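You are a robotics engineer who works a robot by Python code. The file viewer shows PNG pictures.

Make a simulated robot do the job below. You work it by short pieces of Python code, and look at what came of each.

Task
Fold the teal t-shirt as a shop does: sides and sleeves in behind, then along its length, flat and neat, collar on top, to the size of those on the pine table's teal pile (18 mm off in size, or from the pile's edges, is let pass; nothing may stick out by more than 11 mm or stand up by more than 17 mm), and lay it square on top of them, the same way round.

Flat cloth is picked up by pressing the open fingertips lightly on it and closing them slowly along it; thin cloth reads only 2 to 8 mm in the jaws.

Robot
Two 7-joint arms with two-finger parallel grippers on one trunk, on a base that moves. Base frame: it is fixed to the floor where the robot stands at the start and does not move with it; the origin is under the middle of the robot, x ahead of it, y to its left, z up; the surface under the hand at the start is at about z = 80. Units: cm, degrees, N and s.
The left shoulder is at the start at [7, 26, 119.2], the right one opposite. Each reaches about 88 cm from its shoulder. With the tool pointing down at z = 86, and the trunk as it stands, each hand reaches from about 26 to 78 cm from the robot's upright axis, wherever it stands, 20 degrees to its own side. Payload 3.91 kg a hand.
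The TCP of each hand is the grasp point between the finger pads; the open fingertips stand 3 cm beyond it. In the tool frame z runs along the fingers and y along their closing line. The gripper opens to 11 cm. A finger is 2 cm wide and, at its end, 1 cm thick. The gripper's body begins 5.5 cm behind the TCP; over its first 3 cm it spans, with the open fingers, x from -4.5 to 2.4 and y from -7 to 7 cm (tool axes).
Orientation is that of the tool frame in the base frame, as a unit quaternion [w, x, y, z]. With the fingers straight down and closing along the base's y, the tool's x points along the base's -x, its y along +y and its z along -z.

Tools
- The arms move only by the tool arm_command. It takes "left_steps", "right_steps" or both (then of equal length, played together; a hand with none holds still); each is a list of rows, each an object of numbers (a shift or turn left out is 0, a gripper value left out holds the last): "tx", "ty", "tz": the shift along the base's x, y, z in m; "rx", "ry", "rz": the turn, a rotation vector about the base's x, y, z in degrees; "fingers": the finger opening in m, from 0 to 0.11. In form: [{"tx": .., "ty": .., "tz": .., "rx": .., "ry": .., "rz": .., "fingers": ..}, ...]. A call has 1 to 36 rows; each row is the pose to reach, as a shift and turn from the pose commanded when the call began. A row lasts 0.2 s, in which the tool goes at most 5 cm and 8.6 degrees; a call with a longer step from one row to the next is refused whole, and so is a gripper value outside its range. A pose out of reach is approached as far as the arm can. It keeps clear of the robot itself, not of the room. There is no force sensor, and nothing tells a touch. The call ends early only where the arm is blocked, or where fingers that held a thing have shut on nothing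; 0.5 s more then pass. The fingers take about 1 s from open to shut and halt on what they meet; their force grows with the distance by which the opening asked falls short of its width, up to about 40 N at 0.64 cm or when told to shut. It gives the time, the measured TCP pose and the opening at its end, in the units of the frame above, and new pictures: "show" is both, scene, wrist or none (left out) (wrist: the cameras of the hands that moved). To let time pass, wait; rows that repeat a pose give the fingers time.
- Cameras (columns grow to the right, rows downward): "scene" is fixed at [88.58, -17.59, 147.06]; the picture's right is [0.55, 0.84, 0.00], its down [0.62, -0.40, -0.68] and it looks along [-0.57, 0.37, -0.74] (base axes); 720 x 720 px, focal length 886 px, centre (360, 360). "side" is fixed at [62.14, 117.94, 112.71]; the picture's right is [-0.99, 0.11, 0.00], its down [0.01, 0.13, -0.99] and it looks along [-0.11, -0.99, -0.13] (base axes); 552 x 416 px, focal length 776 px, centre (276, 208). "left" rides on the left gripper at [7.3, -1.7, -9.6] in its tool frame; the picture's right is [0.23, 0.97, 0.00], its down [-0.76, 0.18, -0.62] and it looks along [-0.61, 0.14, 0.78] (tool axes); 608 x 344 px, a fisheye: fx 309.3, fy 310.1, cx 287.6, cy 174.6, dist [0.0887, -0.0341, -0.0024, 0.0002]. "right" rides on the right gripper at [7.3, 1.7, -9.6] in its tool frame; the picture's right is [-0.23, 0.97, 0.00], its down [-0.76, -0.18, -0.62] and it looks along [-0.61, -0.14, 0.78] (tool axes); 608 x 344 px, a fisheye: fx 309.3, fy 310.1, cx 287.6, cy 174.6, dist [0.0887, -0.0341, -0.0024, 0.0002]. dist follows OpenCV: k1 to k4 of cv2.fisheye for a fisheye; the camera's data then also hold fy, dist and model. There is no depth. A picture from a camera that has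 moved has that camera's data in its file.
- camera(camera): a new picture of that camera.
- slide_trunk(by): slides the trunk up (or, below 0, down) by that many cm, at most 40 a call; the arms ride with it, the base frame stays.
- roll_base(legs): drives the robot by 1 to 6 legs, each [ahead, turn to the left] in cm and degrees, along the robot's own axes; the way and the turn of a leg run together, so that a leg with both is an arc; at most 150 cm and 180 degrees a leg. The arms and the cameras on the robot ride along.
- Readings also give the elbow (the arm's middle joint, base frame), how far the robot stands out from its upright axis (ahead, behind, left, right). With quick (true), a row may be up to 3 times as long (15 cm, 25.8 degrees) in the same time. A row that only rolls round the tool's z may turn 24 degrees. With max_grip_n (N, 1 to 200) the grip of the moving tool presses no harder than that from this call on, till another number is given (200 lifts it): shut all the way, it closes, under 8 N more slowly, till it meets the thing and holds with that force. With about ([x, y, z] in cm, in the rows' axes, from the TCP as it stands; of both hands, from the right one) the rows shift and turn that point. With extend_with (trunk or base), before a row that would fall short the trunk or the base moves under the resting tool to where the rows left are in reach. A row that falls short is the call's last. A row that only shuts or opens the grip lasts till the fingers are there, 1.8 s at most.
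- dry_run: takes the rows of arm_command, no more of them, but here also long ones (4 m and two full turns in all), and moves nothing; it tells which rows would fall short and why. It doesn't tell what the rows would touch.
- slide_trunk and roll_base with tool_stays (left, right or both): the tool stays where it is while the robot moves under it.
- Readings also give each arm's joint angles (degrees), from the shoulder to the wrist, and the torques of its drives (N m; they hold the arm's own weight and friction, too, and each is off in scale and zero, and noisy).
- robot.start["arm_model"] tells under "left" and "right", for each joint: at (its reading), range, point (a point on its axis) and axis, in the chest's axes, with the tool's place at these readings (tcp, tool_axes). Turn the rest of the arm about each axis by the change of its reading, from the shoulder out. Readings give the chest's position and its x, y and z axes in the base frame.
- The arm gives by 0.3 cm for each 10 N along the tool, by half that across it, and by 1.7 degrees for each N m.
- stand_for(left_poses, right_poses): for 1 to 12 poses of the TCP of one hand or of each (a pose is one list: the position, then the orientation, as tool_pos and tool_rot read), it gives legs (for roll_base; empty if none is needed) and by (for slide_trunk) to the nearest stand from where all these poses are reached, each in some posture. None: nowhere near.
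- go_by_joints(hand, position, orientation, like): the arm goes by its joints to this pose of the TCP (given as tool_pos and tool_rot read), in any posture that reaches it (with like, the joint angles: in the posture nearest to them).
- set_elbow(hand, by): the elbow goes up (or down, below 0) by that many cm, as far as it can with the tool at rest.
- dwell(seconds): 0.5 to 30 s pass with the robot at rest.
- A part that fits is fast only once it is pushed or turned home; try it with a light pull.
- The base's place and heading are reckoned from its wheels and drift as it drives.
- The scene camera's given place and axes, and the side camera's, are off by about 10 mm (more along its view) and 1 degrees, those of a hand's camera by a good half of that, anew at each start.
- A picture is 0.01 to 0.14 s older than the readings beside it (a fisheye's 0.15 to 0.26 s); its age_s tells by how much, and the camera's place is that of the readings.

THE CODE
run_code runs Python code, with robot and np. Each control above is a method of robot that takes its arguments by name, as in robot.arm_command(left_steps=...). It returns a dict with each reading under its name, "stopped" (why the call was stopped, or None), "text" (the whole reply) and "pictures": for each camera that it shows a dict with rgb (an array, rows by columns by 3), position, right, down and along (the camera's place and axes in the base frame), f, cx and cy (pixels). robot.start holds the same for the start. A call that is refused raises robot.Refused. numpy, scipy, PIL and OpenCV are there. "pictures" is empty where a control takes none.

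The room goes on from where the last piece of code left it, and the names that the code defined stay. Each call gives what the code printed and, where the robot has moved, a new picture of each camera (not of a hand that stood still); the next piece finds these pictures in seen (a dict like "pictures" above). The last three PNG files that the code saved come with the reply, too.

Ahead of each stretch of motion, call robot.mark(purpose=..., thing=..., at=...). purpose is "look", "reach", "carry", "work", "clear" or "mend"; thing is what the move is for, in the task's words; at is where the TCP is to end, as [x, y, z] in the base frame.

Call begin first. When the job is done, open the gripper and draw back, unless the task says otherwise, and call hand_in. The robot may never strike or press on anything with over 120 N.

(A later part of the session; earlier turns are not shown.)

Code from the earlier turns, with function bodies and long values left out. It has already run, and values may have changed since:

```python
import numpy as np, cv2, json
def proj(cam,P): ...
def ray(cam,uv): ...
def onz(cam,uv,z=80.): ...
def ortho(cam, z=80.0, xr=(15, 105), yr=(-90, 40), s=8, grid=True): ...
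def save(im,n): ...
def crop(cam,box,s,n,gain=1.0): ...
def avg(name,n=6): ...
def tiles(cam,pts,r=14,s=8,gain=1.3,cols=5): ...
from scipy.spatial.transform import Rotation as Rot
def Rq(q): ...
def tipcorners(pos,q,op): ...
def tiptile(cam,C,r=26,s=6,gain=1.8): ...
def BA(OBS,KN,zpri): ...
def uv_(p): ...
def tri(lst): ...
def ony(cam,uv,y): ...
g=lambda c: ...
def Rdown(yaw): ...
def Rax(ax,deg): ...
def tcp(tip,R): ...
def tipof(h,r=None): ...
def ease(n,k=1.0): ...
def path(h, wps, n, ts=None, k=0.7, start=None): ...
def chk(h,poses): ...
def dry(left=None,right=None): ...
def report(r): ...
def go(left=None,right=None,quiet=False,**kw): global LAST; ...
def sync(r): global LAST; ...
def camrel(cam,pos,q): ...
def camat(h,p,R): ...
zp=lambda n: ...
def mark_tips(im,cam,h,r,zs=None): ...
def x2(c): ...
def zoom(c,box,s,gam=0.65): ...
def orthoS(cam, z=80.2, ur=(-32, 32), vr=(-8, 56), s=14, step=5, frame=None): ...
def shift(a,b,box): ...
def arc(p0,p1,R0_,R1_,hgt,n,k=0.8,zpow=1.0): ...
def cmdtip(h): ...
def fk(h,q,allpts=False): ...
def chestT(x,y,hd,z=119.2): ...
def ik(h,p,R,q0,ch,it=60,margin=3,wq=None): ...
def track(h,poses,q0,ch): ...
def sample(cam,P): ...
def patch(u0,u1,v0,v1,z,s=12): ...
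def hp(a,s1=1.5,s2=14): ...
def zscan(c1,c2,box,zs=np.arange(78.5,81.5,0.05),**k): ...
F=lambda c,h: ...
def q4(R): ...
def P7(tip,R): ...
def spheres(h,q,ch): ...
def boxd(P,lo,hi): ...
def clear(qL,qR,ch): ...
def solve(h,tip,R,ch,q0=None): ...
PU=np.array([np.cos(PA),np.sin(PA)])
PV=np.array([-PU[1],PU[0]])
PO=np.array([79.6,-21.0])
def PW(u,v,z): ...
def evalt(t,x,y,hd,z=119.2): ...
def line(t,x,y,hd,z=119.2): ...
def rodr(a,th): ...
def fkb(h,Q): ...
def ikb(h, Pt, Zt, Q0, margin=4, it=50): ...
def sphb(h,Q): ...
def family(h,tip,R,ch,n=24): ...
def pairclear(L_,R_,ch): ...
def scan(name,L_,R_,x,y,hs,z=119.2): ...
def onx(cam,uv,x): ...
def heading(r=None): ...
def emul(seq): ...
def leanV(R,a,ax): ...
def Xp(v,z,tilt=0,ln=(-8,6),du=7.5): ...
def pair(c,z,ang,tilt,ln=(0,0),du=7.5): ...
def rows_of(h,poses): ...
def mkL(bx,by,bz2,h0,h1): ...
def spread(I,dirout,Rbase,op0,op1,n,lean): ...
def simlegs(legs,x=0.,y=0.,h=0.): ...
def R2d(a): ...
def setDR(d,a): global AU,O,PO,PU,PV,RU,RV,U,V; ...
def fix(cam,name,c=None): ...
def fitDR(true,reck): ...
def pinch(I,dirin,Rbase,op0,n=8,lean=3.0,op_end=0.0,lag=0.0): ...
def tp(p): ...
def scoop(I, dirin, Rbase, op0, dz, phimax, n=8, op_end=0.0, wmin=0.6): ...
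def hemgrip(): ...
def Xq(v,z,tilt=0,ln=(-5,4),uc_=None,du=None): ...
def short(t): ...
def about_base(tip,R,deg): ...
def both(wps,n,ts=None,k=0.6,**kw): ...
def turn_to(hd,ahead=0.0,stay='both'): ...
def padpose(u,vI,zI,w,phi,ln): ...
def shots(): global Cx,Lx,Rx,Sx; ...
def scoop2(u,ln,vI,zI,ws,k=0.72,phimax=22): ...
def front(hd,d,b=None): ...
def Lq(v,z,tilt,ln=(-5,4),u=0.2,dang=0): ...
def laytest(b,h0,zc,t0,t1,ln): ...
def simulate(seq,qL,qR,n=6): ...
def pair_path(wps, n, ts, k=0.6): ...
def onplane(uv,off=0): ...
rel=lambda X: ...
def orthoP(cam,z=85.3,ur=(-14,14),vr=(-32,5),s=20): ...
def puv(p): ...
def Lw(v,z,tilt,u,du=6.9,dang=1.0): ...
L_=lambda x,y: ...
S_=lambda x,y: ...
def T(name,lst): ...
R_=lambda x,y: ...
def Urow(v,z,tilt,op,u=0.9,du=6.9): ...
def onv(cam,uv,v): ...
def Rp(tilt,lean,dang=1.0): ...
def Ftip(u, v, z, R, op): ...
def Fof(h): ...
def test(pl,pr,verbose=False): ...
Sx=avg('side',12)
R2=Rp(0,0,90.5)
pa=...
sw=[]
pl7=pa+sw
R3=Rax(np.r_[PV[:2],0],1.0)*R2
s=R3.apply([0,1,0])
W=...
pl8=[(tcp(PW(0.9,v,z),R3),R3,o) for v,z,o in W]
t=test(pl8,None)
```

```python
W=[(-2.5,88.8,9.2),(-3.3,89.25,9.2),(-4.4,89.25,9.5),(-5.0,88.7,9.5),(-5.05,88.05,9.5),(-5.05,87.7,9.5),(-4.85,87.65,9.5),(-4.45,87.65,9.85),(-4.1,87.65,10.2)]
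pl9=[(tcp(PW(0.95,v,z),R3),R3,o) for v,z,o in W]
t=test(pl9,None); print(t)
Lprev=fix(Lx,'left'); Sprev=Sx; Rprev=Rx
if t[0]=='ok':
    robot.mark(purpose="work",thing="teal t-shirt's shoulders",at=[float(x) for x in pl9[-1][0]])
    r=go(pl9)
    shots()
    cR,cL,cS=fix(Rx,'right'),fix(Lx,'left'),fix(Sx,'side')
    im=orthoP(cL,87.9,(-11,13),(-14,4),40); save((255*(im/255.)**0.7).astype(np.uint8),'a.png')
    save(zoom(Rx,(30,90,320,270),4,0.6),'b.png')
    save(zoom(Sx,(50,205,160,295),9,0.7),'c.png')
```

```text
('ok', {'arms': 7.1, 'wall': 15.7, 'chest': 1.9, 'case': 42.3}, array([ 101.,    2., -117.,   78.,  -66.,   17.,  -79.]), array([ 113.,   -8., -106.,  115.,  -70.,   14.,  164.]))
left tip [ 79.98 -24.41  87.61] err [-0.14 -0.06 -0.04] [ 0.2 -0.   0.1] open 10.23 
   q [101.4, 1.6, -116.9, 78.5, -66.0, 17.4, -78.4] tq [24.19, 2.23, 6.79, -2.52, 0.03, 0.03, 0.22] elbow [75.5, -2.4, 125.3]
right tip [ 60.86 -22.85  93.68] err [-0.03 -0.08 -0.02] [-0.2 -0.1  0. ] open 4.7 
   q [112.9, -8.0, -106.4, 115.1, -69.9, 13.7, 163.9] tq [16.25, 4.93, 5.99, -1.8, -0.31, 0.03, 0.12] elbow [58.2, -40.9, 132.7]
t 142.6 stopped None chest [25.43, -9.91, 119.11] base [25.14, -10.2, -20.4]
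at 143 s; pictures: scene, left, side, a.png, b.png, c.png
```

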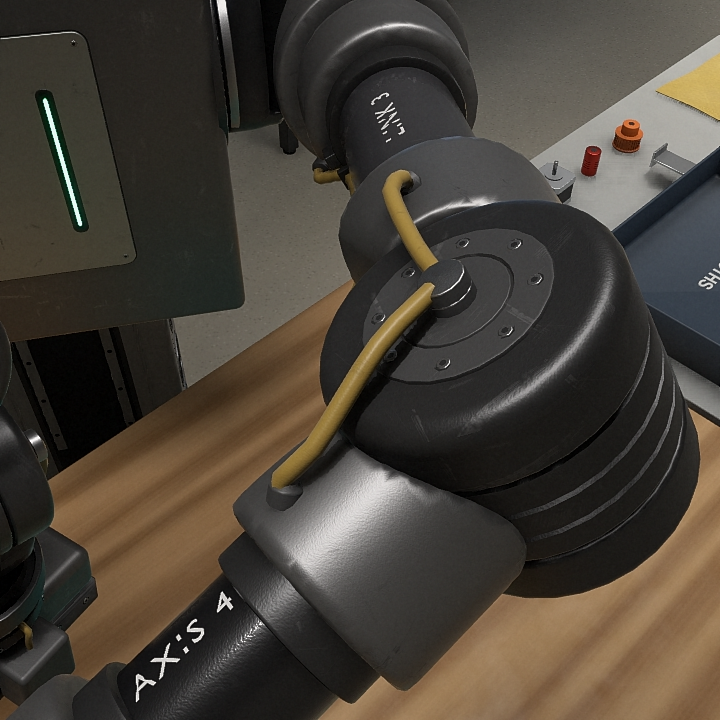

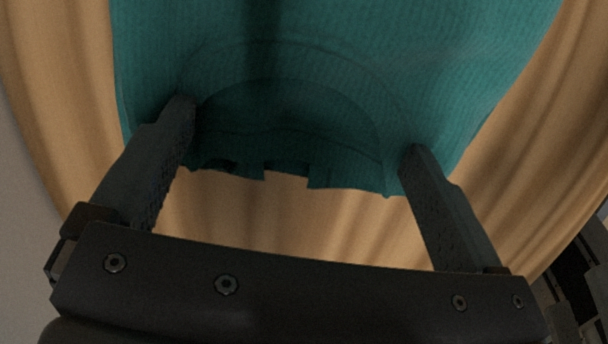

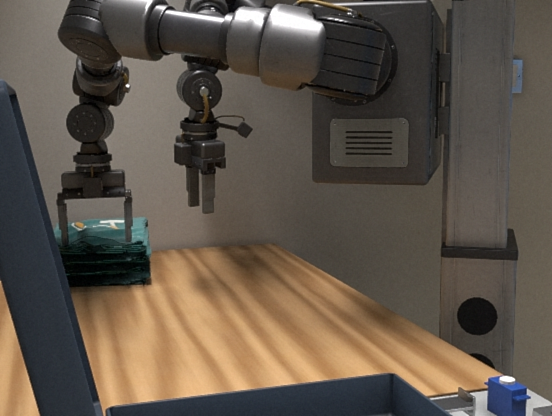

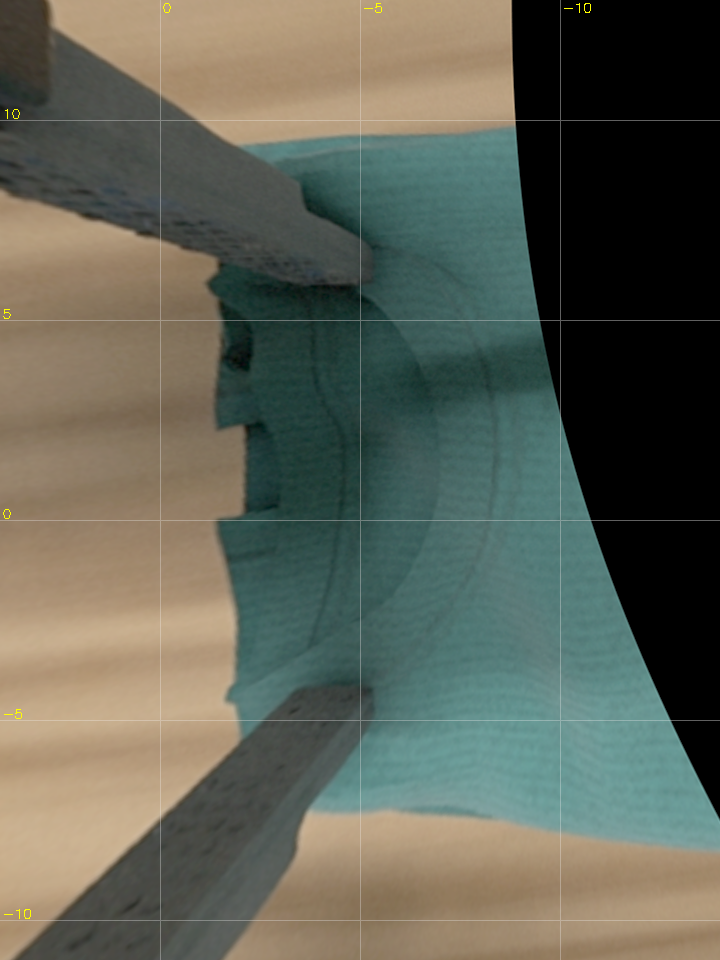

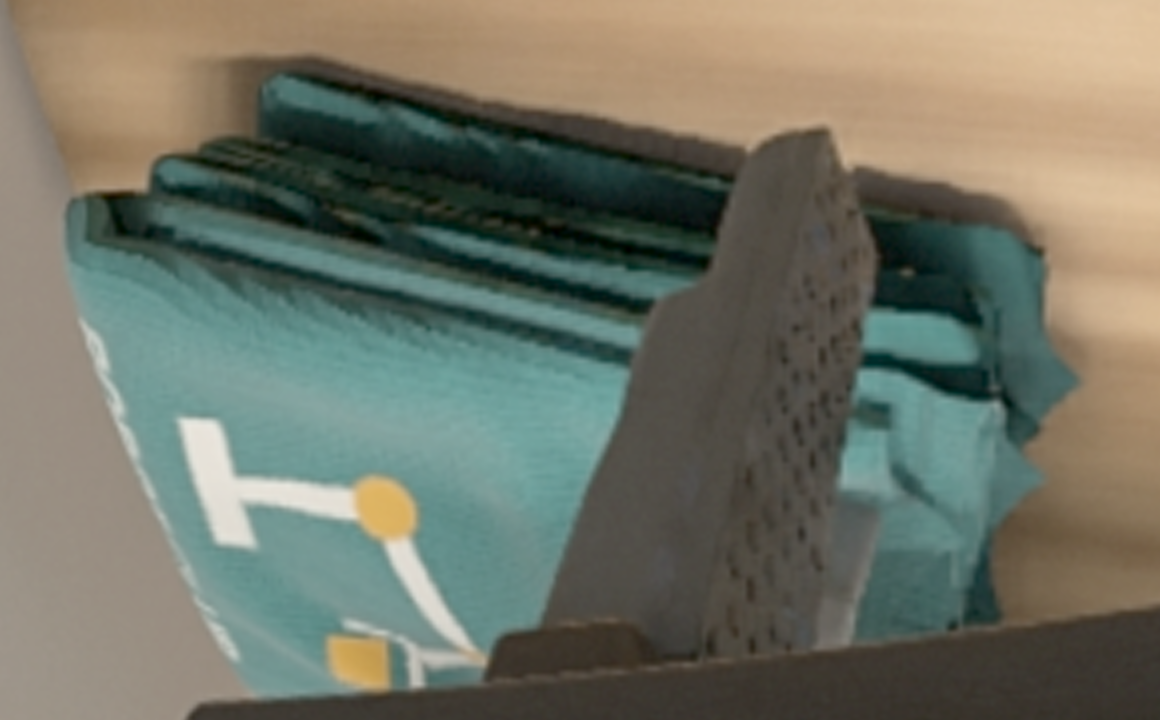

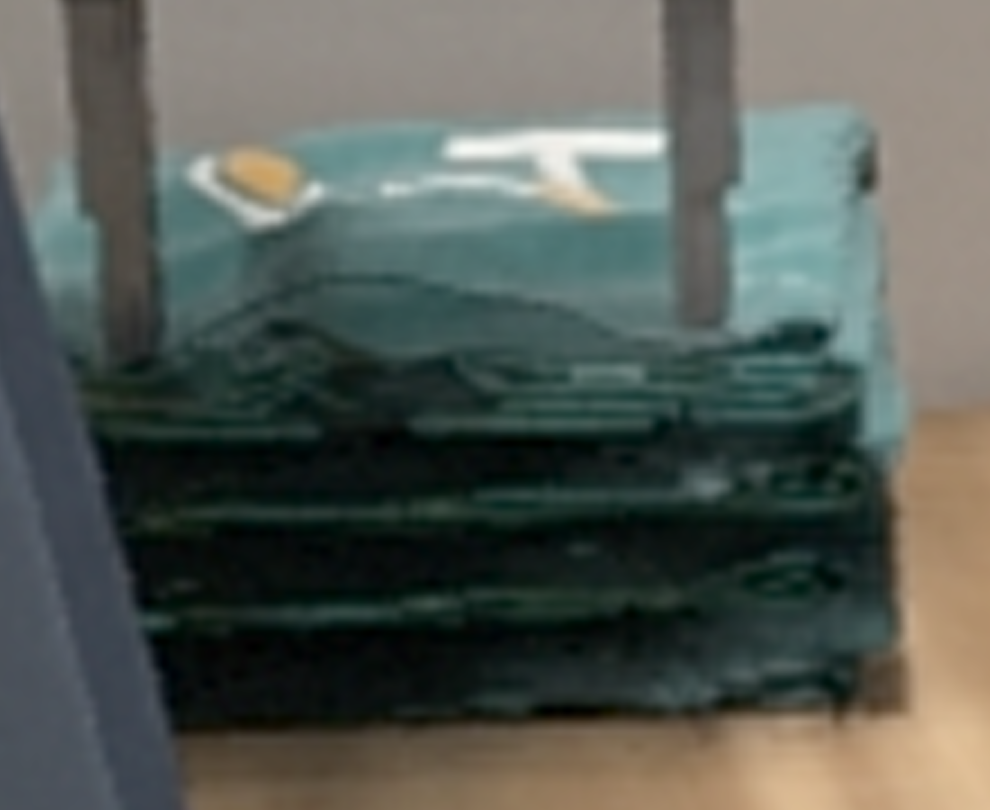

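```python
W=[(-4.05,87.45,10.2),(-3.8,87.38,10.2),(-3.45,87.35,10.5),(-3.15,87.35,10.5),(-3.0,87.35,10.8)]
pl10=[(tcp(PW(0.9,v,z),R3),R3,o) for v,z,o in W]
Lprev=fix(Lx,'left'); Sprev=Sx; Rprev=Rx
robot.mark(purpose="work",thing="teal t-shirt's shoulders",at=[float(x) for x in pl10[-1][0]])
r=go(pl10)
shots()
cR,cL,cS=fix(Rx,'right'),fix(Lx,'left'),fix(Sx,'side')
im=orthoP(cL,87.9,(-11,13),(-14,4),40); save((255*(im/255.)**0.7).astype(np.uint8),'a.png')
save(zoom(Rx,(30,90,320,270),4,0.6),'b.png')
save(zoom(Sx,(50,205,160,295),9,0.7),'c.png')
```

```text
left tip [ 79.89 -23.34  87.37] err [-0.11 -0.08  0.02] [ 0.1 -0.1 -0. ] open 10.84 
   q [101.4, 3.4, -116.7, 81.2, -65.7, 16.0, -77.8] tq [23.91, 2.3, 6.7, -1.9, 0.04, 0.03, 0.21] elbow [75.9, -1.3, 125.2]
right tip [ 60.85 -22.86  93.69] err [-0.04 -0.09 -0.01] [-0.2 -0.1  0. ] open 4.7 
   q [112.9, -8.0, -106.4, 115.1, -69.9, 13.7, 163.9] tq [16.59, 4.47, 6.08, -1.71, -0.28, 0.01, 0.1] elbow [58.2, -40.9, 132.7]
t 144.0 stopped None chest [25.42, -9.92, 119.11] base [25.14, -10.2, -20.4]
at 144 s; pictures: scene, left, side, a.png, b.png, c.png
```

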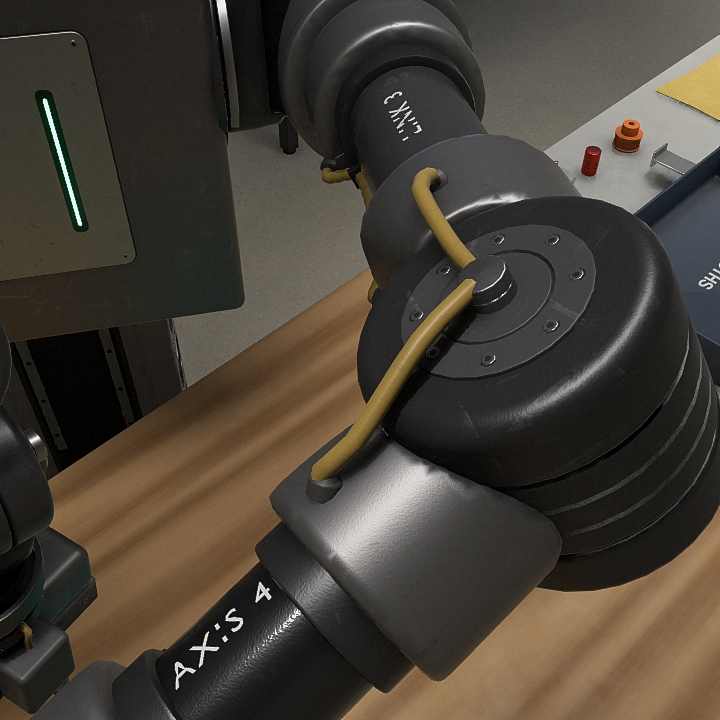

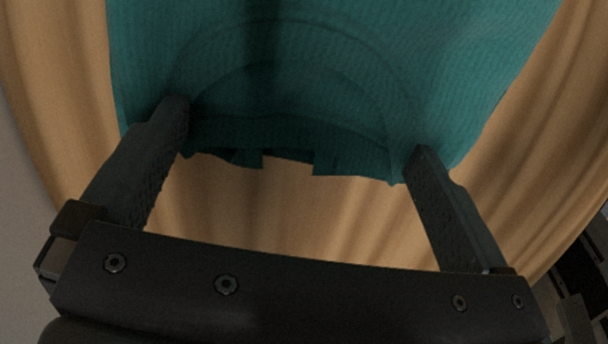

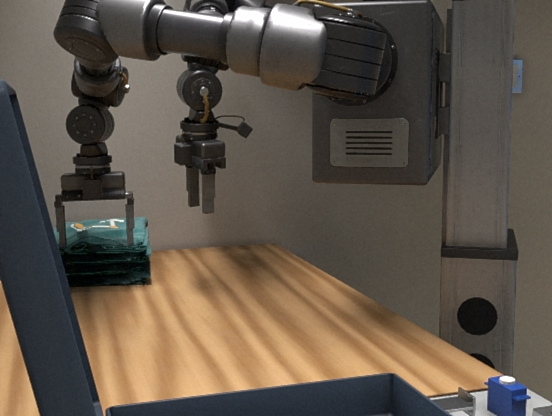

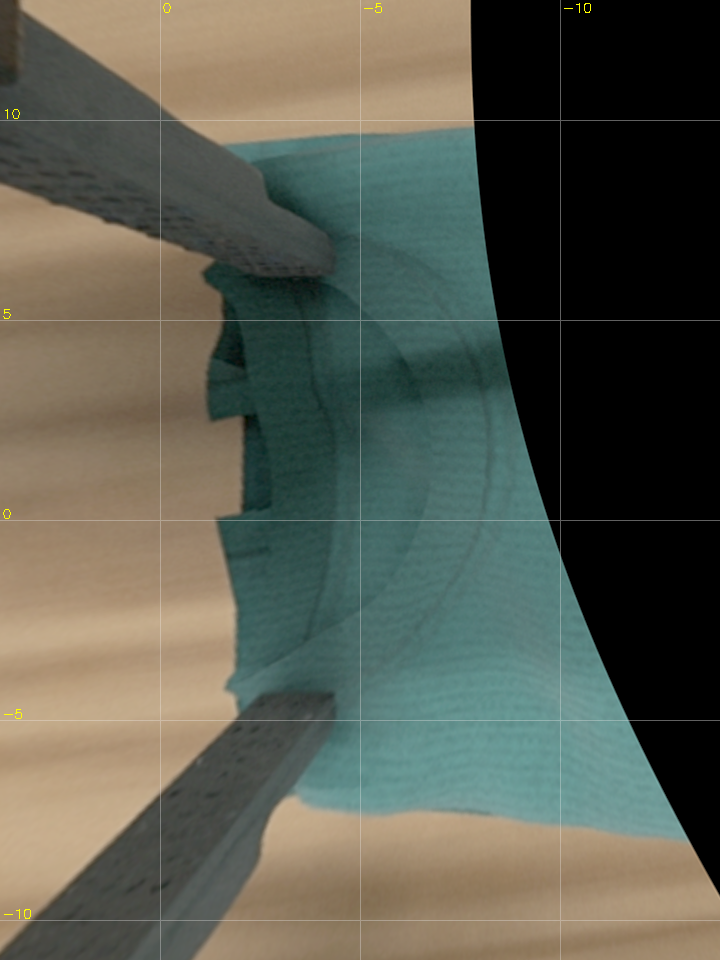

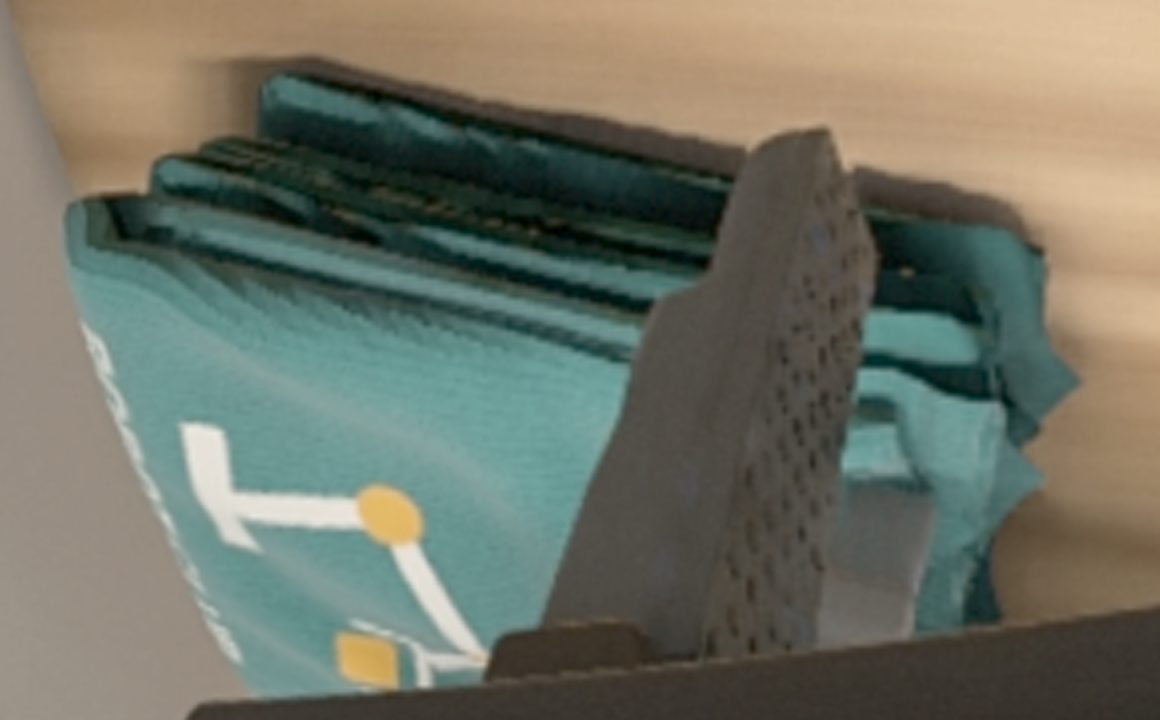

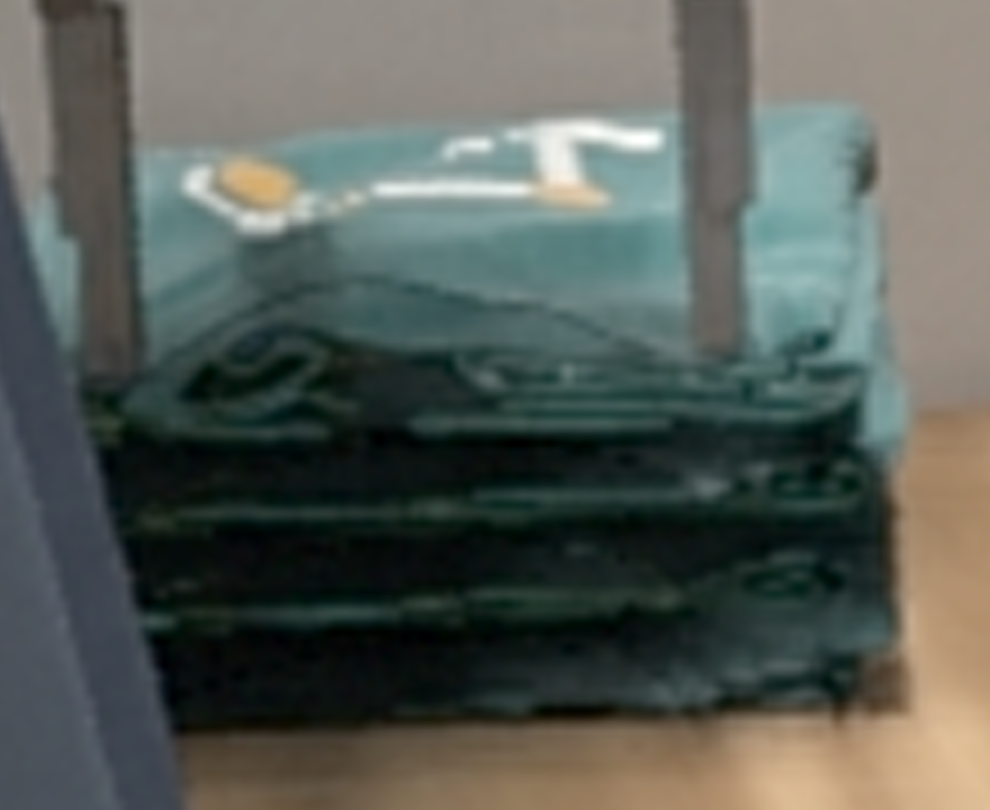

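```python
pl11=path('left',[(PW(0.9,-3.0,89.5),R3,None),(PW(0.9,-5.5,94),R2,None),(PW(0.9,-9.5,99),R2,None)],9,[0.3,0.65,1.0],k=0.6)
t=test(pl11,None); print(t)
if t[0]=='ok' and t[1]['arms']>1.5:
    robot.mark(purpose="clear",thing="teal t-shirt",at=[float(x) for x in pl11[-1][0]])
    r=go(pl11)
    shots()
    cR,cL,cS=fix(Rx,'right'),fix(Lx,'left'),fix(Sx,'side')
    im=orthoP(cL,87.9,(-12,14),(-18,4),38); save((255*(im/255.)**0.7).astype(np.uint8),'a.png')
    save(zoom(Rx,(30,90,320,270),4,0.6),'b.png')
    save(zoom(Sx,(50,205,160,295),9,0.7),'c.png')
```

```text
('ok', {'arms': 6.2, 'wall': 15.7, 'chest': 1.9, 'case': 42.6}, array([ 112.,   -7., -116.,   65.,  -73.,   32.,  -84.]), array([ 113.,   -8., -106.,  115.,  -70.,   14.,  164.]))
left tip [ 80.29 -29.83  99.01] err [-0.08 -0.07  0.01] [0.  0.  0.1] open 10.84 
   q [112.4, -7.7, -116.7, 65.7, -71.8, 32.3, -82.8] tq [23.15, 3.71, 5.41, -4.62, 0.24, 0.01, 0.25] elbow [71.0, -7.2, 132.1]
right tip [ 60.84 -22.87  93.69] err [-0.05 -0.1  -0.01] [-0.2 -0.1  0. ] open 4.7 
   q [112.8, -8.0, -106.5, 115.0, -69.9, 13.7, 163.9] tq [16.2, 5.44, 5.97, -1.73, -0.29, 0.01, 0.09] elbow [58.2, -40.9, 132.7]
t 146.3 stopped None chest [25.41, -9.93, 119.17] base [25.14, -10.2, -20.4]
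at 146 s; pictures: scene, left, side, a.png, b.png, c.png
```

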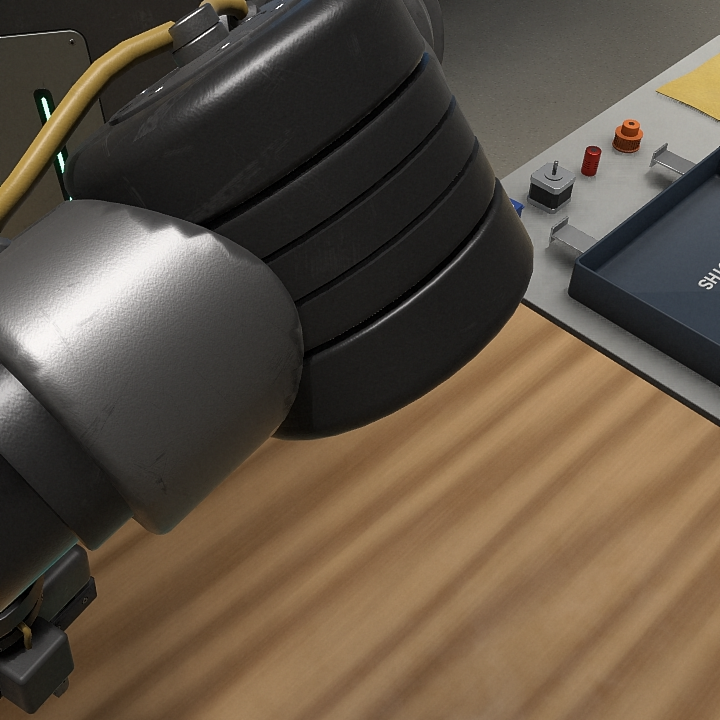

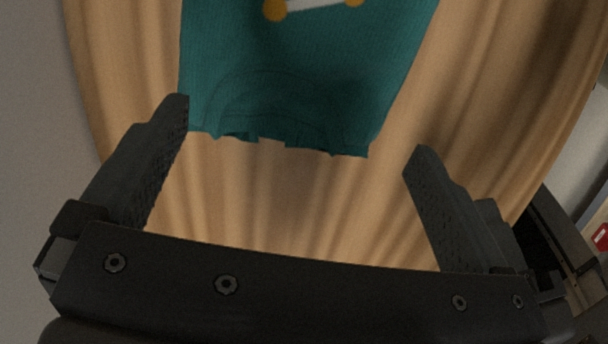

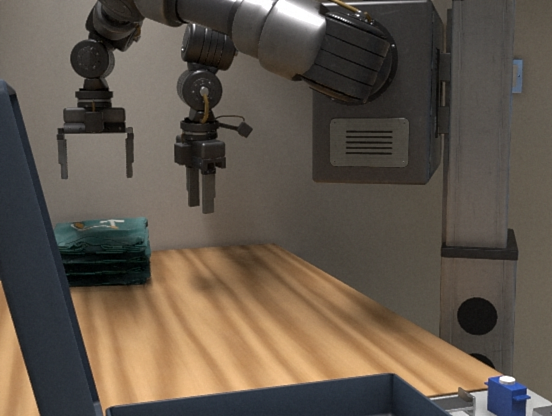

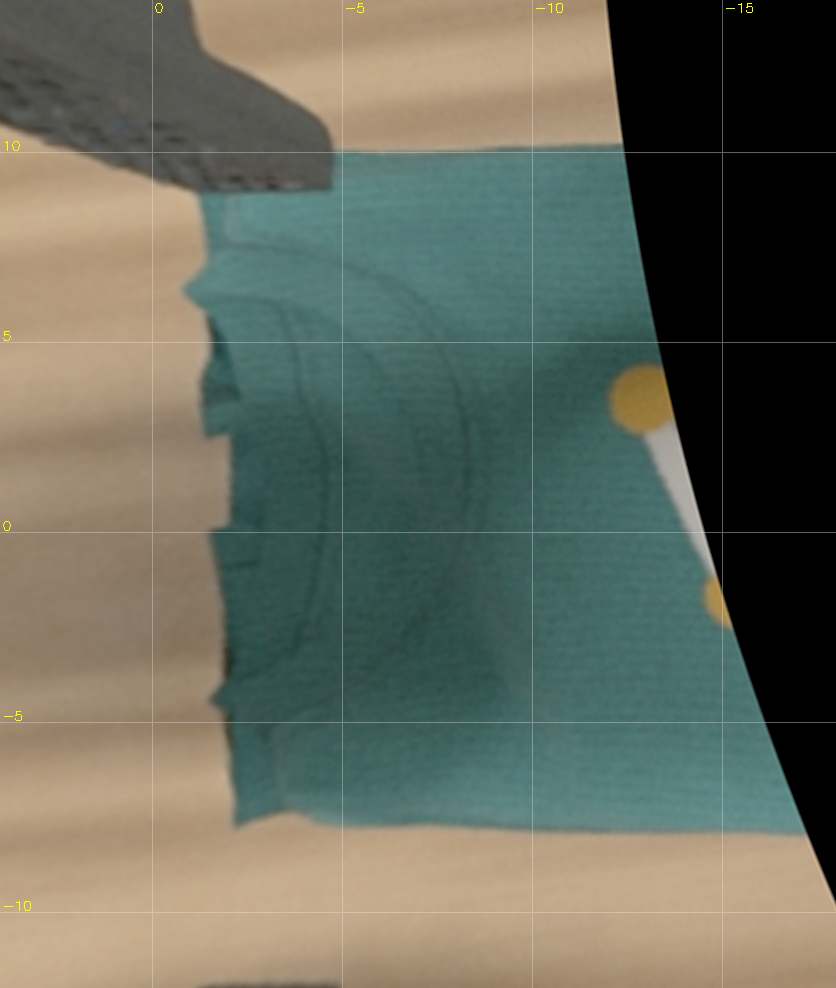

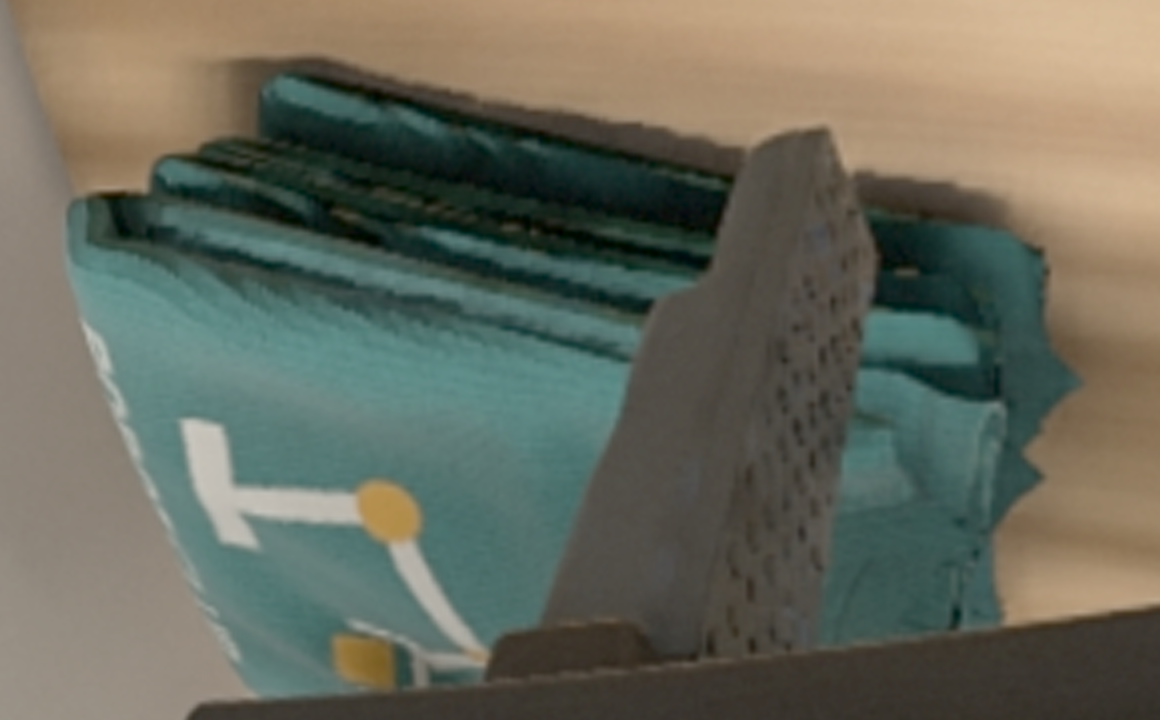

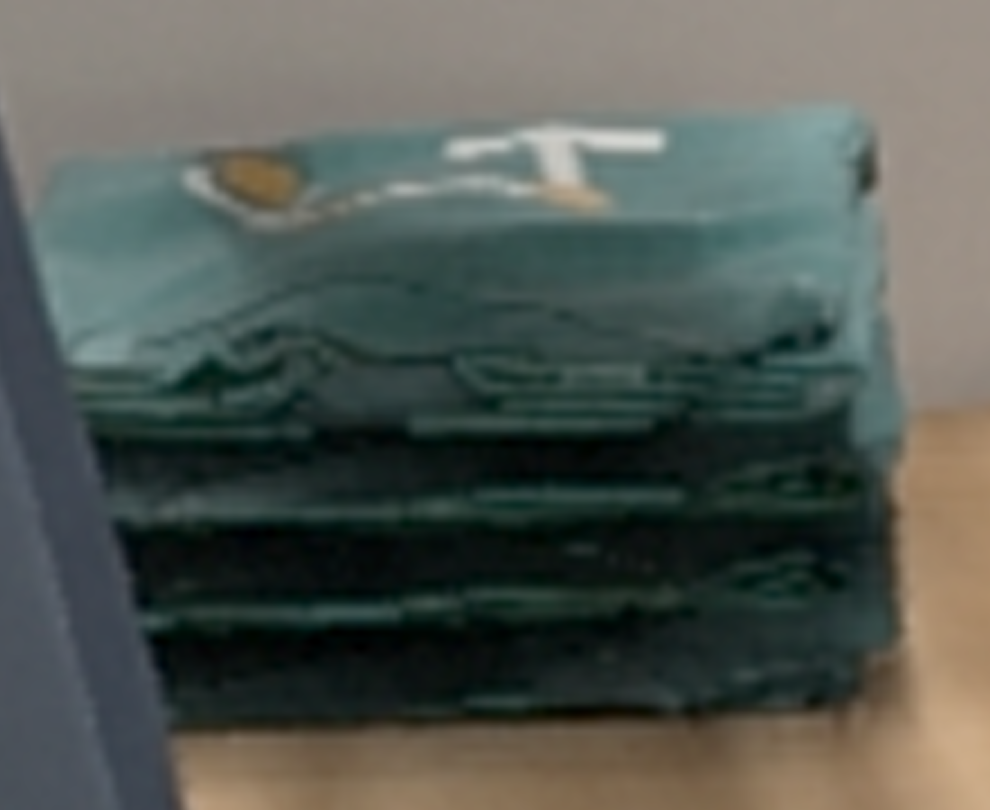

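```python
def onu(cam,uv,u):
    d=ray(cam,uv); p=cam['position']; t=(u-(p[:2]-PO[:2])@PU[:2])/(d[:2]@PU[:2]); X=p+t*d; return np.r_[puv(X),X[2]].round(2)
R4=lambda x,y:np.array([30+x/4,90+y/4])
print('cam',puv(cR['position']),cR['position'][2])
for nm,p in [('ours fold ext',(68,225)),('ours fold low',(82,200)),('ours fold top',(70,262)),('ours inner',(148,200)),('pile3 fold',(152,178)),('pile2 fold',(200,150)),('pile1 fold',(260,95)),('ours hem corner',(1003,405)),('pile3 shoulder',(975,335)),('pile3 tip',(1043,477)),('pile1 tip',(1082,383))]:
    print(nm,[onu(cR,R4(*p),u) for u in ((-8.8,-8.3,-7.8) if 'tip' not in nm else (-5.5,-5,-4.5))])
# side elevation on the plane u=-8.3
vv,zz=np.meshgrid(np.linspace(3,-28,1240),np.linspace(92,79,520))
P=np.stack([PO[0]+PU[0]*-8.3+PV[0]*vv,PO[1]+PU[1]*-8.3+PV[1]*vv,zz],-1)
uv=proj(cR,P).astype(np.float32); im=cv2.remap(np.clip(255*(cR['rgb']/255.)**0.6,0,255).astype(np.uint8),uv[...,0],uv[...,1],cv2.INTER_CUBIC)
for v in range(-27,3):
    x=int((3-v)*40); cv2.line(im,(x,0),(x,520 if v%5==0 else 12),(255,255,0),1)
    if v%5==0: cv2.putText(im,str(v),(x+2,26),0,0.5,(255,255,0))
for z in range(80,92,2):
    y=int((92-z)*40); cv2.line(im,(1200,y),(1240,y),(255,255,0),1); cv2.putText(im,str(z),(1205,y-3),0,0.5,(255,255,0))
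save(im,'a.png')
```

```text
cam [-25.29964271  -1.64731976] 106.15323068481611
ours fold ext [array([ -8.8 , -22.68,  89.04]), array([ -8.3 , -23.32,  88.52]), array([ -7.8 , -23.96,  88.  ])]
ours fold low [array([ -8.8 , -23.04,  88.12]), array([ -8.3 , -23.69,  87.57]), array([ -7.8 , -24.34,  87.03])]
ours fold top [array([ -8.8 , -21.65,  90.13]), array([ -8.3 , -22.26,  89.64]), array([ -7.8 , -22.86,  89.16])]
ours inner [array([ -8.8 , -21.41,  87.55]), array([ -8.3 , -22.01,  86.98]), array([ -7.8 , -22.61,  86.42])]
pile3 fold [array([ -8.8 , -21.93,  86.76]), array([ -8.3 , -22.54,  86.17]), array([ -7.8 , -23.16,  85.59])]
pile2 fold [array([ -8.8 , -21.54,  85.32]), array([ -8.3 , -22.14,  84.69]), array([ -7.8 , -22.75,  84.06])]
pile1 fold [array([ -8.8 , -21.68,  82.55]), array([ -8.3 , -22.29,  81.83]), array([ -7.8 , -22.9 ,  81.12])]
ours hem corner [array([-8.8 , -1.29, 87.46]), array([-8.3 , -1.28, 86.89]), array([-7.8 , -1.27, 86.33])]
pile3 shoulder [array([-8.8 , -2.19, 85.47]), array([-8.3 , -2.2 , 84.84]), array([-7.8 , -2.22, 84.21])]
pile3 tip [array([-5.500e+00,  2.000e-02,  8.583e+01]), array([-5.000e+00,  7.000e-02,  8.532e+01]), array([-4.5 ,  0.11, 84.81])]
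pile1 tip [array([-5.5 ,  0.61, 82.24]), array([-5.  ,  0.67, 81.63]), array([-4.5 ,  0.73, 81.03])]
at 146 s; pictures: a.png
```

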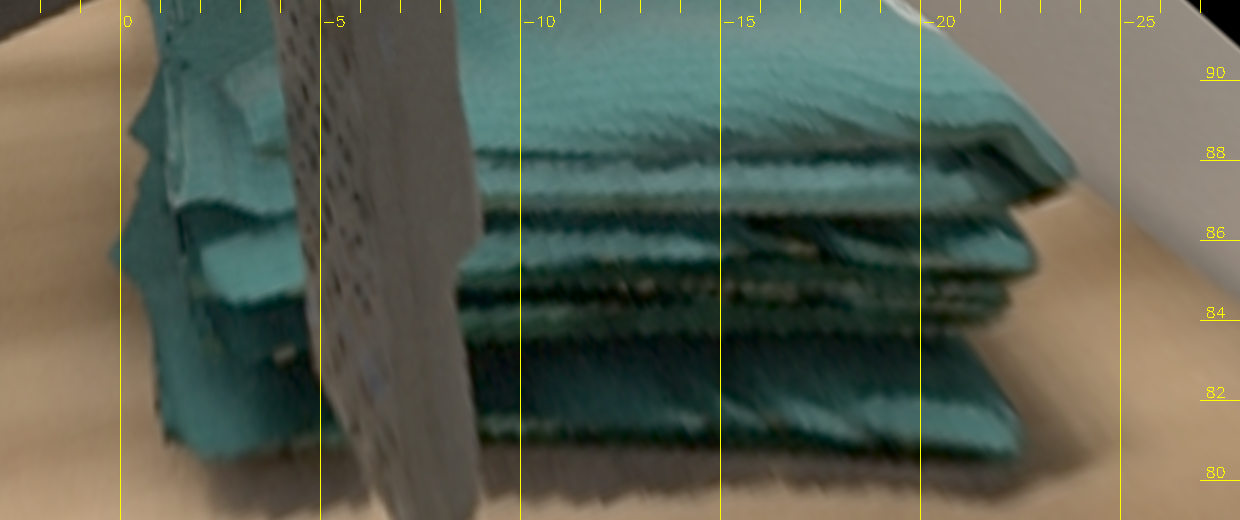

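```python
Sx=avg('side',12); cS=fix(Sx,'side')
save(zoom(Sx,(50,208,160,268),11,0.7),'c.png')
save(zoom(Lx,(170,0,450,170),4,0.6),'b.png')
T('O1',[(cR,R4(388,512)),(cS,S_(570,197))])
T('bar near',[(cR,R4(202,422)),(cS,S_(665,140))])
T('bar far',[(cR,R4(240,545)),(cS,S_(447,153))])
T('bar mid',[(cR,R4(222,503)),(cS,S_(553,135))])
T('cube',[(cR,R4(363,660)),(cS,S_(258,178))])
T('O2',[(cL,np.array([275,10.])),(cS,S_(335,208))])
g=Sx['rgb'].astype(float); teal=(g[...,1]-g[...,0])
for x in range(58,148,6):
    col=teal[205:240,x]; i=np.argmax(col>8); y=205+i-(col[i]-8)/(col[i]-col[i-1])
    print(x,round(y,1),onv(cS,np.array([x,y]),-21.5),end=' | ')
```

```text
O1 [ -2.23 -15.09] 88.72 [array([ 0.8, -1.9]), array([-0.6, -0.8])]
bar near [ -4.15 -19.72] 89.23 [array([ 0.9, -2. ]), array([-0.6, -0.8])]
bar far [  0.7  -20.09] 89.02 [array([ 0.8, -1.7]), array([-0.5, -0.8])]
bar mid [ -1.65 -19.65] 89.47 [array([ 1. , -2.3]), array([-0.7, -1. ])]
cube [  4.57 -17.1 ] 88.99 [array([ 0.5, -1.1]), array([-0.3, -0.6])]
O2 [  2.99 -13.05] 88.79 [array([6.4, 0.9]), array([-2.4,  0.1])]
58 222.6 [  9.   -21.5   88.76] | 64 222.2 [  7.81 -21.5   88.79] | 70 221.9 [  6.62 -21.5   88.83] | 76 228.5 [  5.48 -21.5   87.42] | 82 221.2 [  4.23 -21.5   88.89] | 88 219.5 [  3.01 -21.5   89.22] | 94 218.8 [  1.81 -21.5   89.33] | 100 218.8 [  0.61 -21.5   89.3 ] | 106 218.9 [ -0.6  -21.5   89.24] | 112 228.3 [ -1.74 -21.5   87.24] | 118 221.4 [ -3.   -21.5   88.65] | 124 217.5 [ -4.24 -21.5   89.42] | 130 217.3 [ -5.46 -21.5   89.43] | 136 217.1 [ -6.68 -21.5   89.43] | 142 216.3 [ -7.91 -21.5   89.57] |
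at 146 s; pictures: c.png, b.png
```

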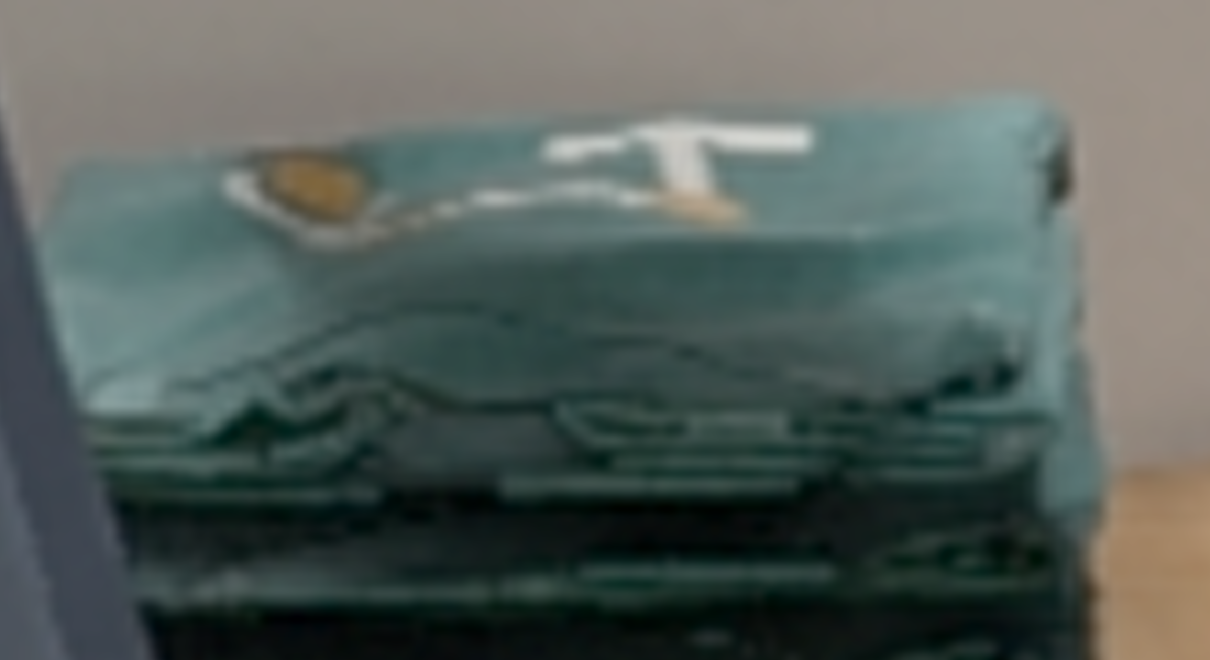

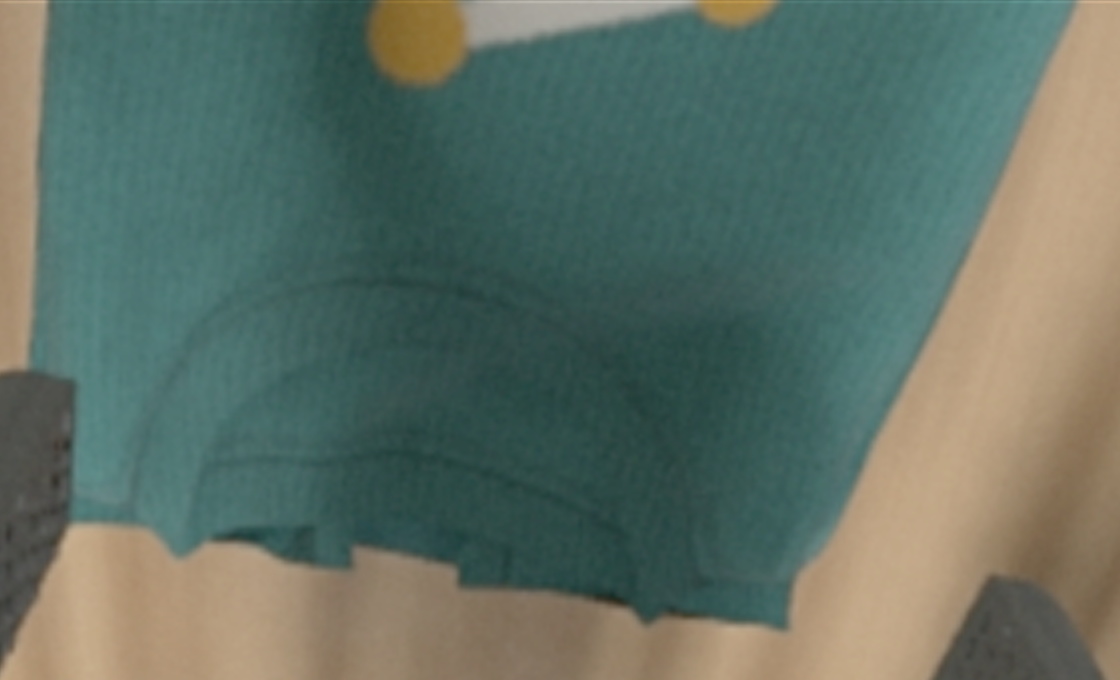

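```python
R5=Rp(33,0,1)*Rot.from_euler('z',-89.5,degrees=True)
print((Rp(0,0,1)*Rot.from_euler('z',-89.5,degrees=True)*R2.inv()).magnitude(), R5.apply([0,0,1]))
for tipL in [(3,-12,106),(2,-12,106),(1,-12,105)]:
    pl12=path('left',[(PW(*tipL),R5,11.0)],9,[1.0],k=0.6)
    pr12=path('right',[(PW(-21,-6,100),Rp(4,-3,27),8.0)],9,[1.0],k=0.6)
    t=test(pl12,pr12); print(tipL,t,chk('left',pl12))
    if t[0]=='ok' and t[1]['arms']>3: break
if t[0]=='ok' and t[1]['arms']>3:
    robot.mark(purpose="clear",thing="teal t-shirt",at=[float(x) for x in pl12[-1][0]])
    r=go(pl12,pr12)
    shots()
    cR,cL,cS=fix(Rx,'right'),fix(Lx,'left'),fix(Sx,'side')
    im=orthoP(cL,87.6,(-13,15),(-29,4),32); save((255*(im/255.)**0.7).astype(np.uint8),'a.png')
    save(zoom(Rx,(60,90,340,270),4,0.6),'b.png')
    save(zoom(Sx,(50,205,160,295),9,0.7),'c.png')
    print(puv(cL['position']),cL['position'][2])
```

```text
3.3306690738754696e-16 [ 0.04026679 -0.54314847 -0.83867057]
(3, -12, 106) ('ok', {'arms': 6.7, 'wall': 10.1, 'chest': 2.1, 'case': 38.1}, array([ 109.,   17., -100.,   88.,  -52.,   13.,  -76.]), array([ 120.,    3., -101.,  125.,  -70.,   21.,  161.])) [1.  4.9]
left tip [ 82.53 -32.21 106.03] err [-0.08 -0.08  0.03] [ 0.  -0.   0.1] open 10.84 
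   q [109.4, 16.5, -99.9, 88.5, -52.5, 12.7, -75.6] tq [23.41, 1.94, 7.85, -3.27, 0.86, -0.04, 0.2] elbow [76.7, 7.31, 131.0]
right tip [ 58.19 -27.64  99.96] err [-0.11 -0.14 -0.04] [ 0.   0.1 -0.2] open 8.11 
   q [119.2, 3.6, -100.7, 125.1, -70.7, 20.5, 161.1] tq [16.28, 3.64, 6.15, -2.88, -0.21, 0.16, 0.06] elbow [54.6, -47.6, 137.2]
t 148.8 stopped None chest [25.43, -9.94, 119.17] base [25.14, -10.2, -20.4]
[  5.38705423 -11.59912081] 120.18939744468484
at 149 s; pictures: scene, right, left, side, a.png, b.png, c.png
```

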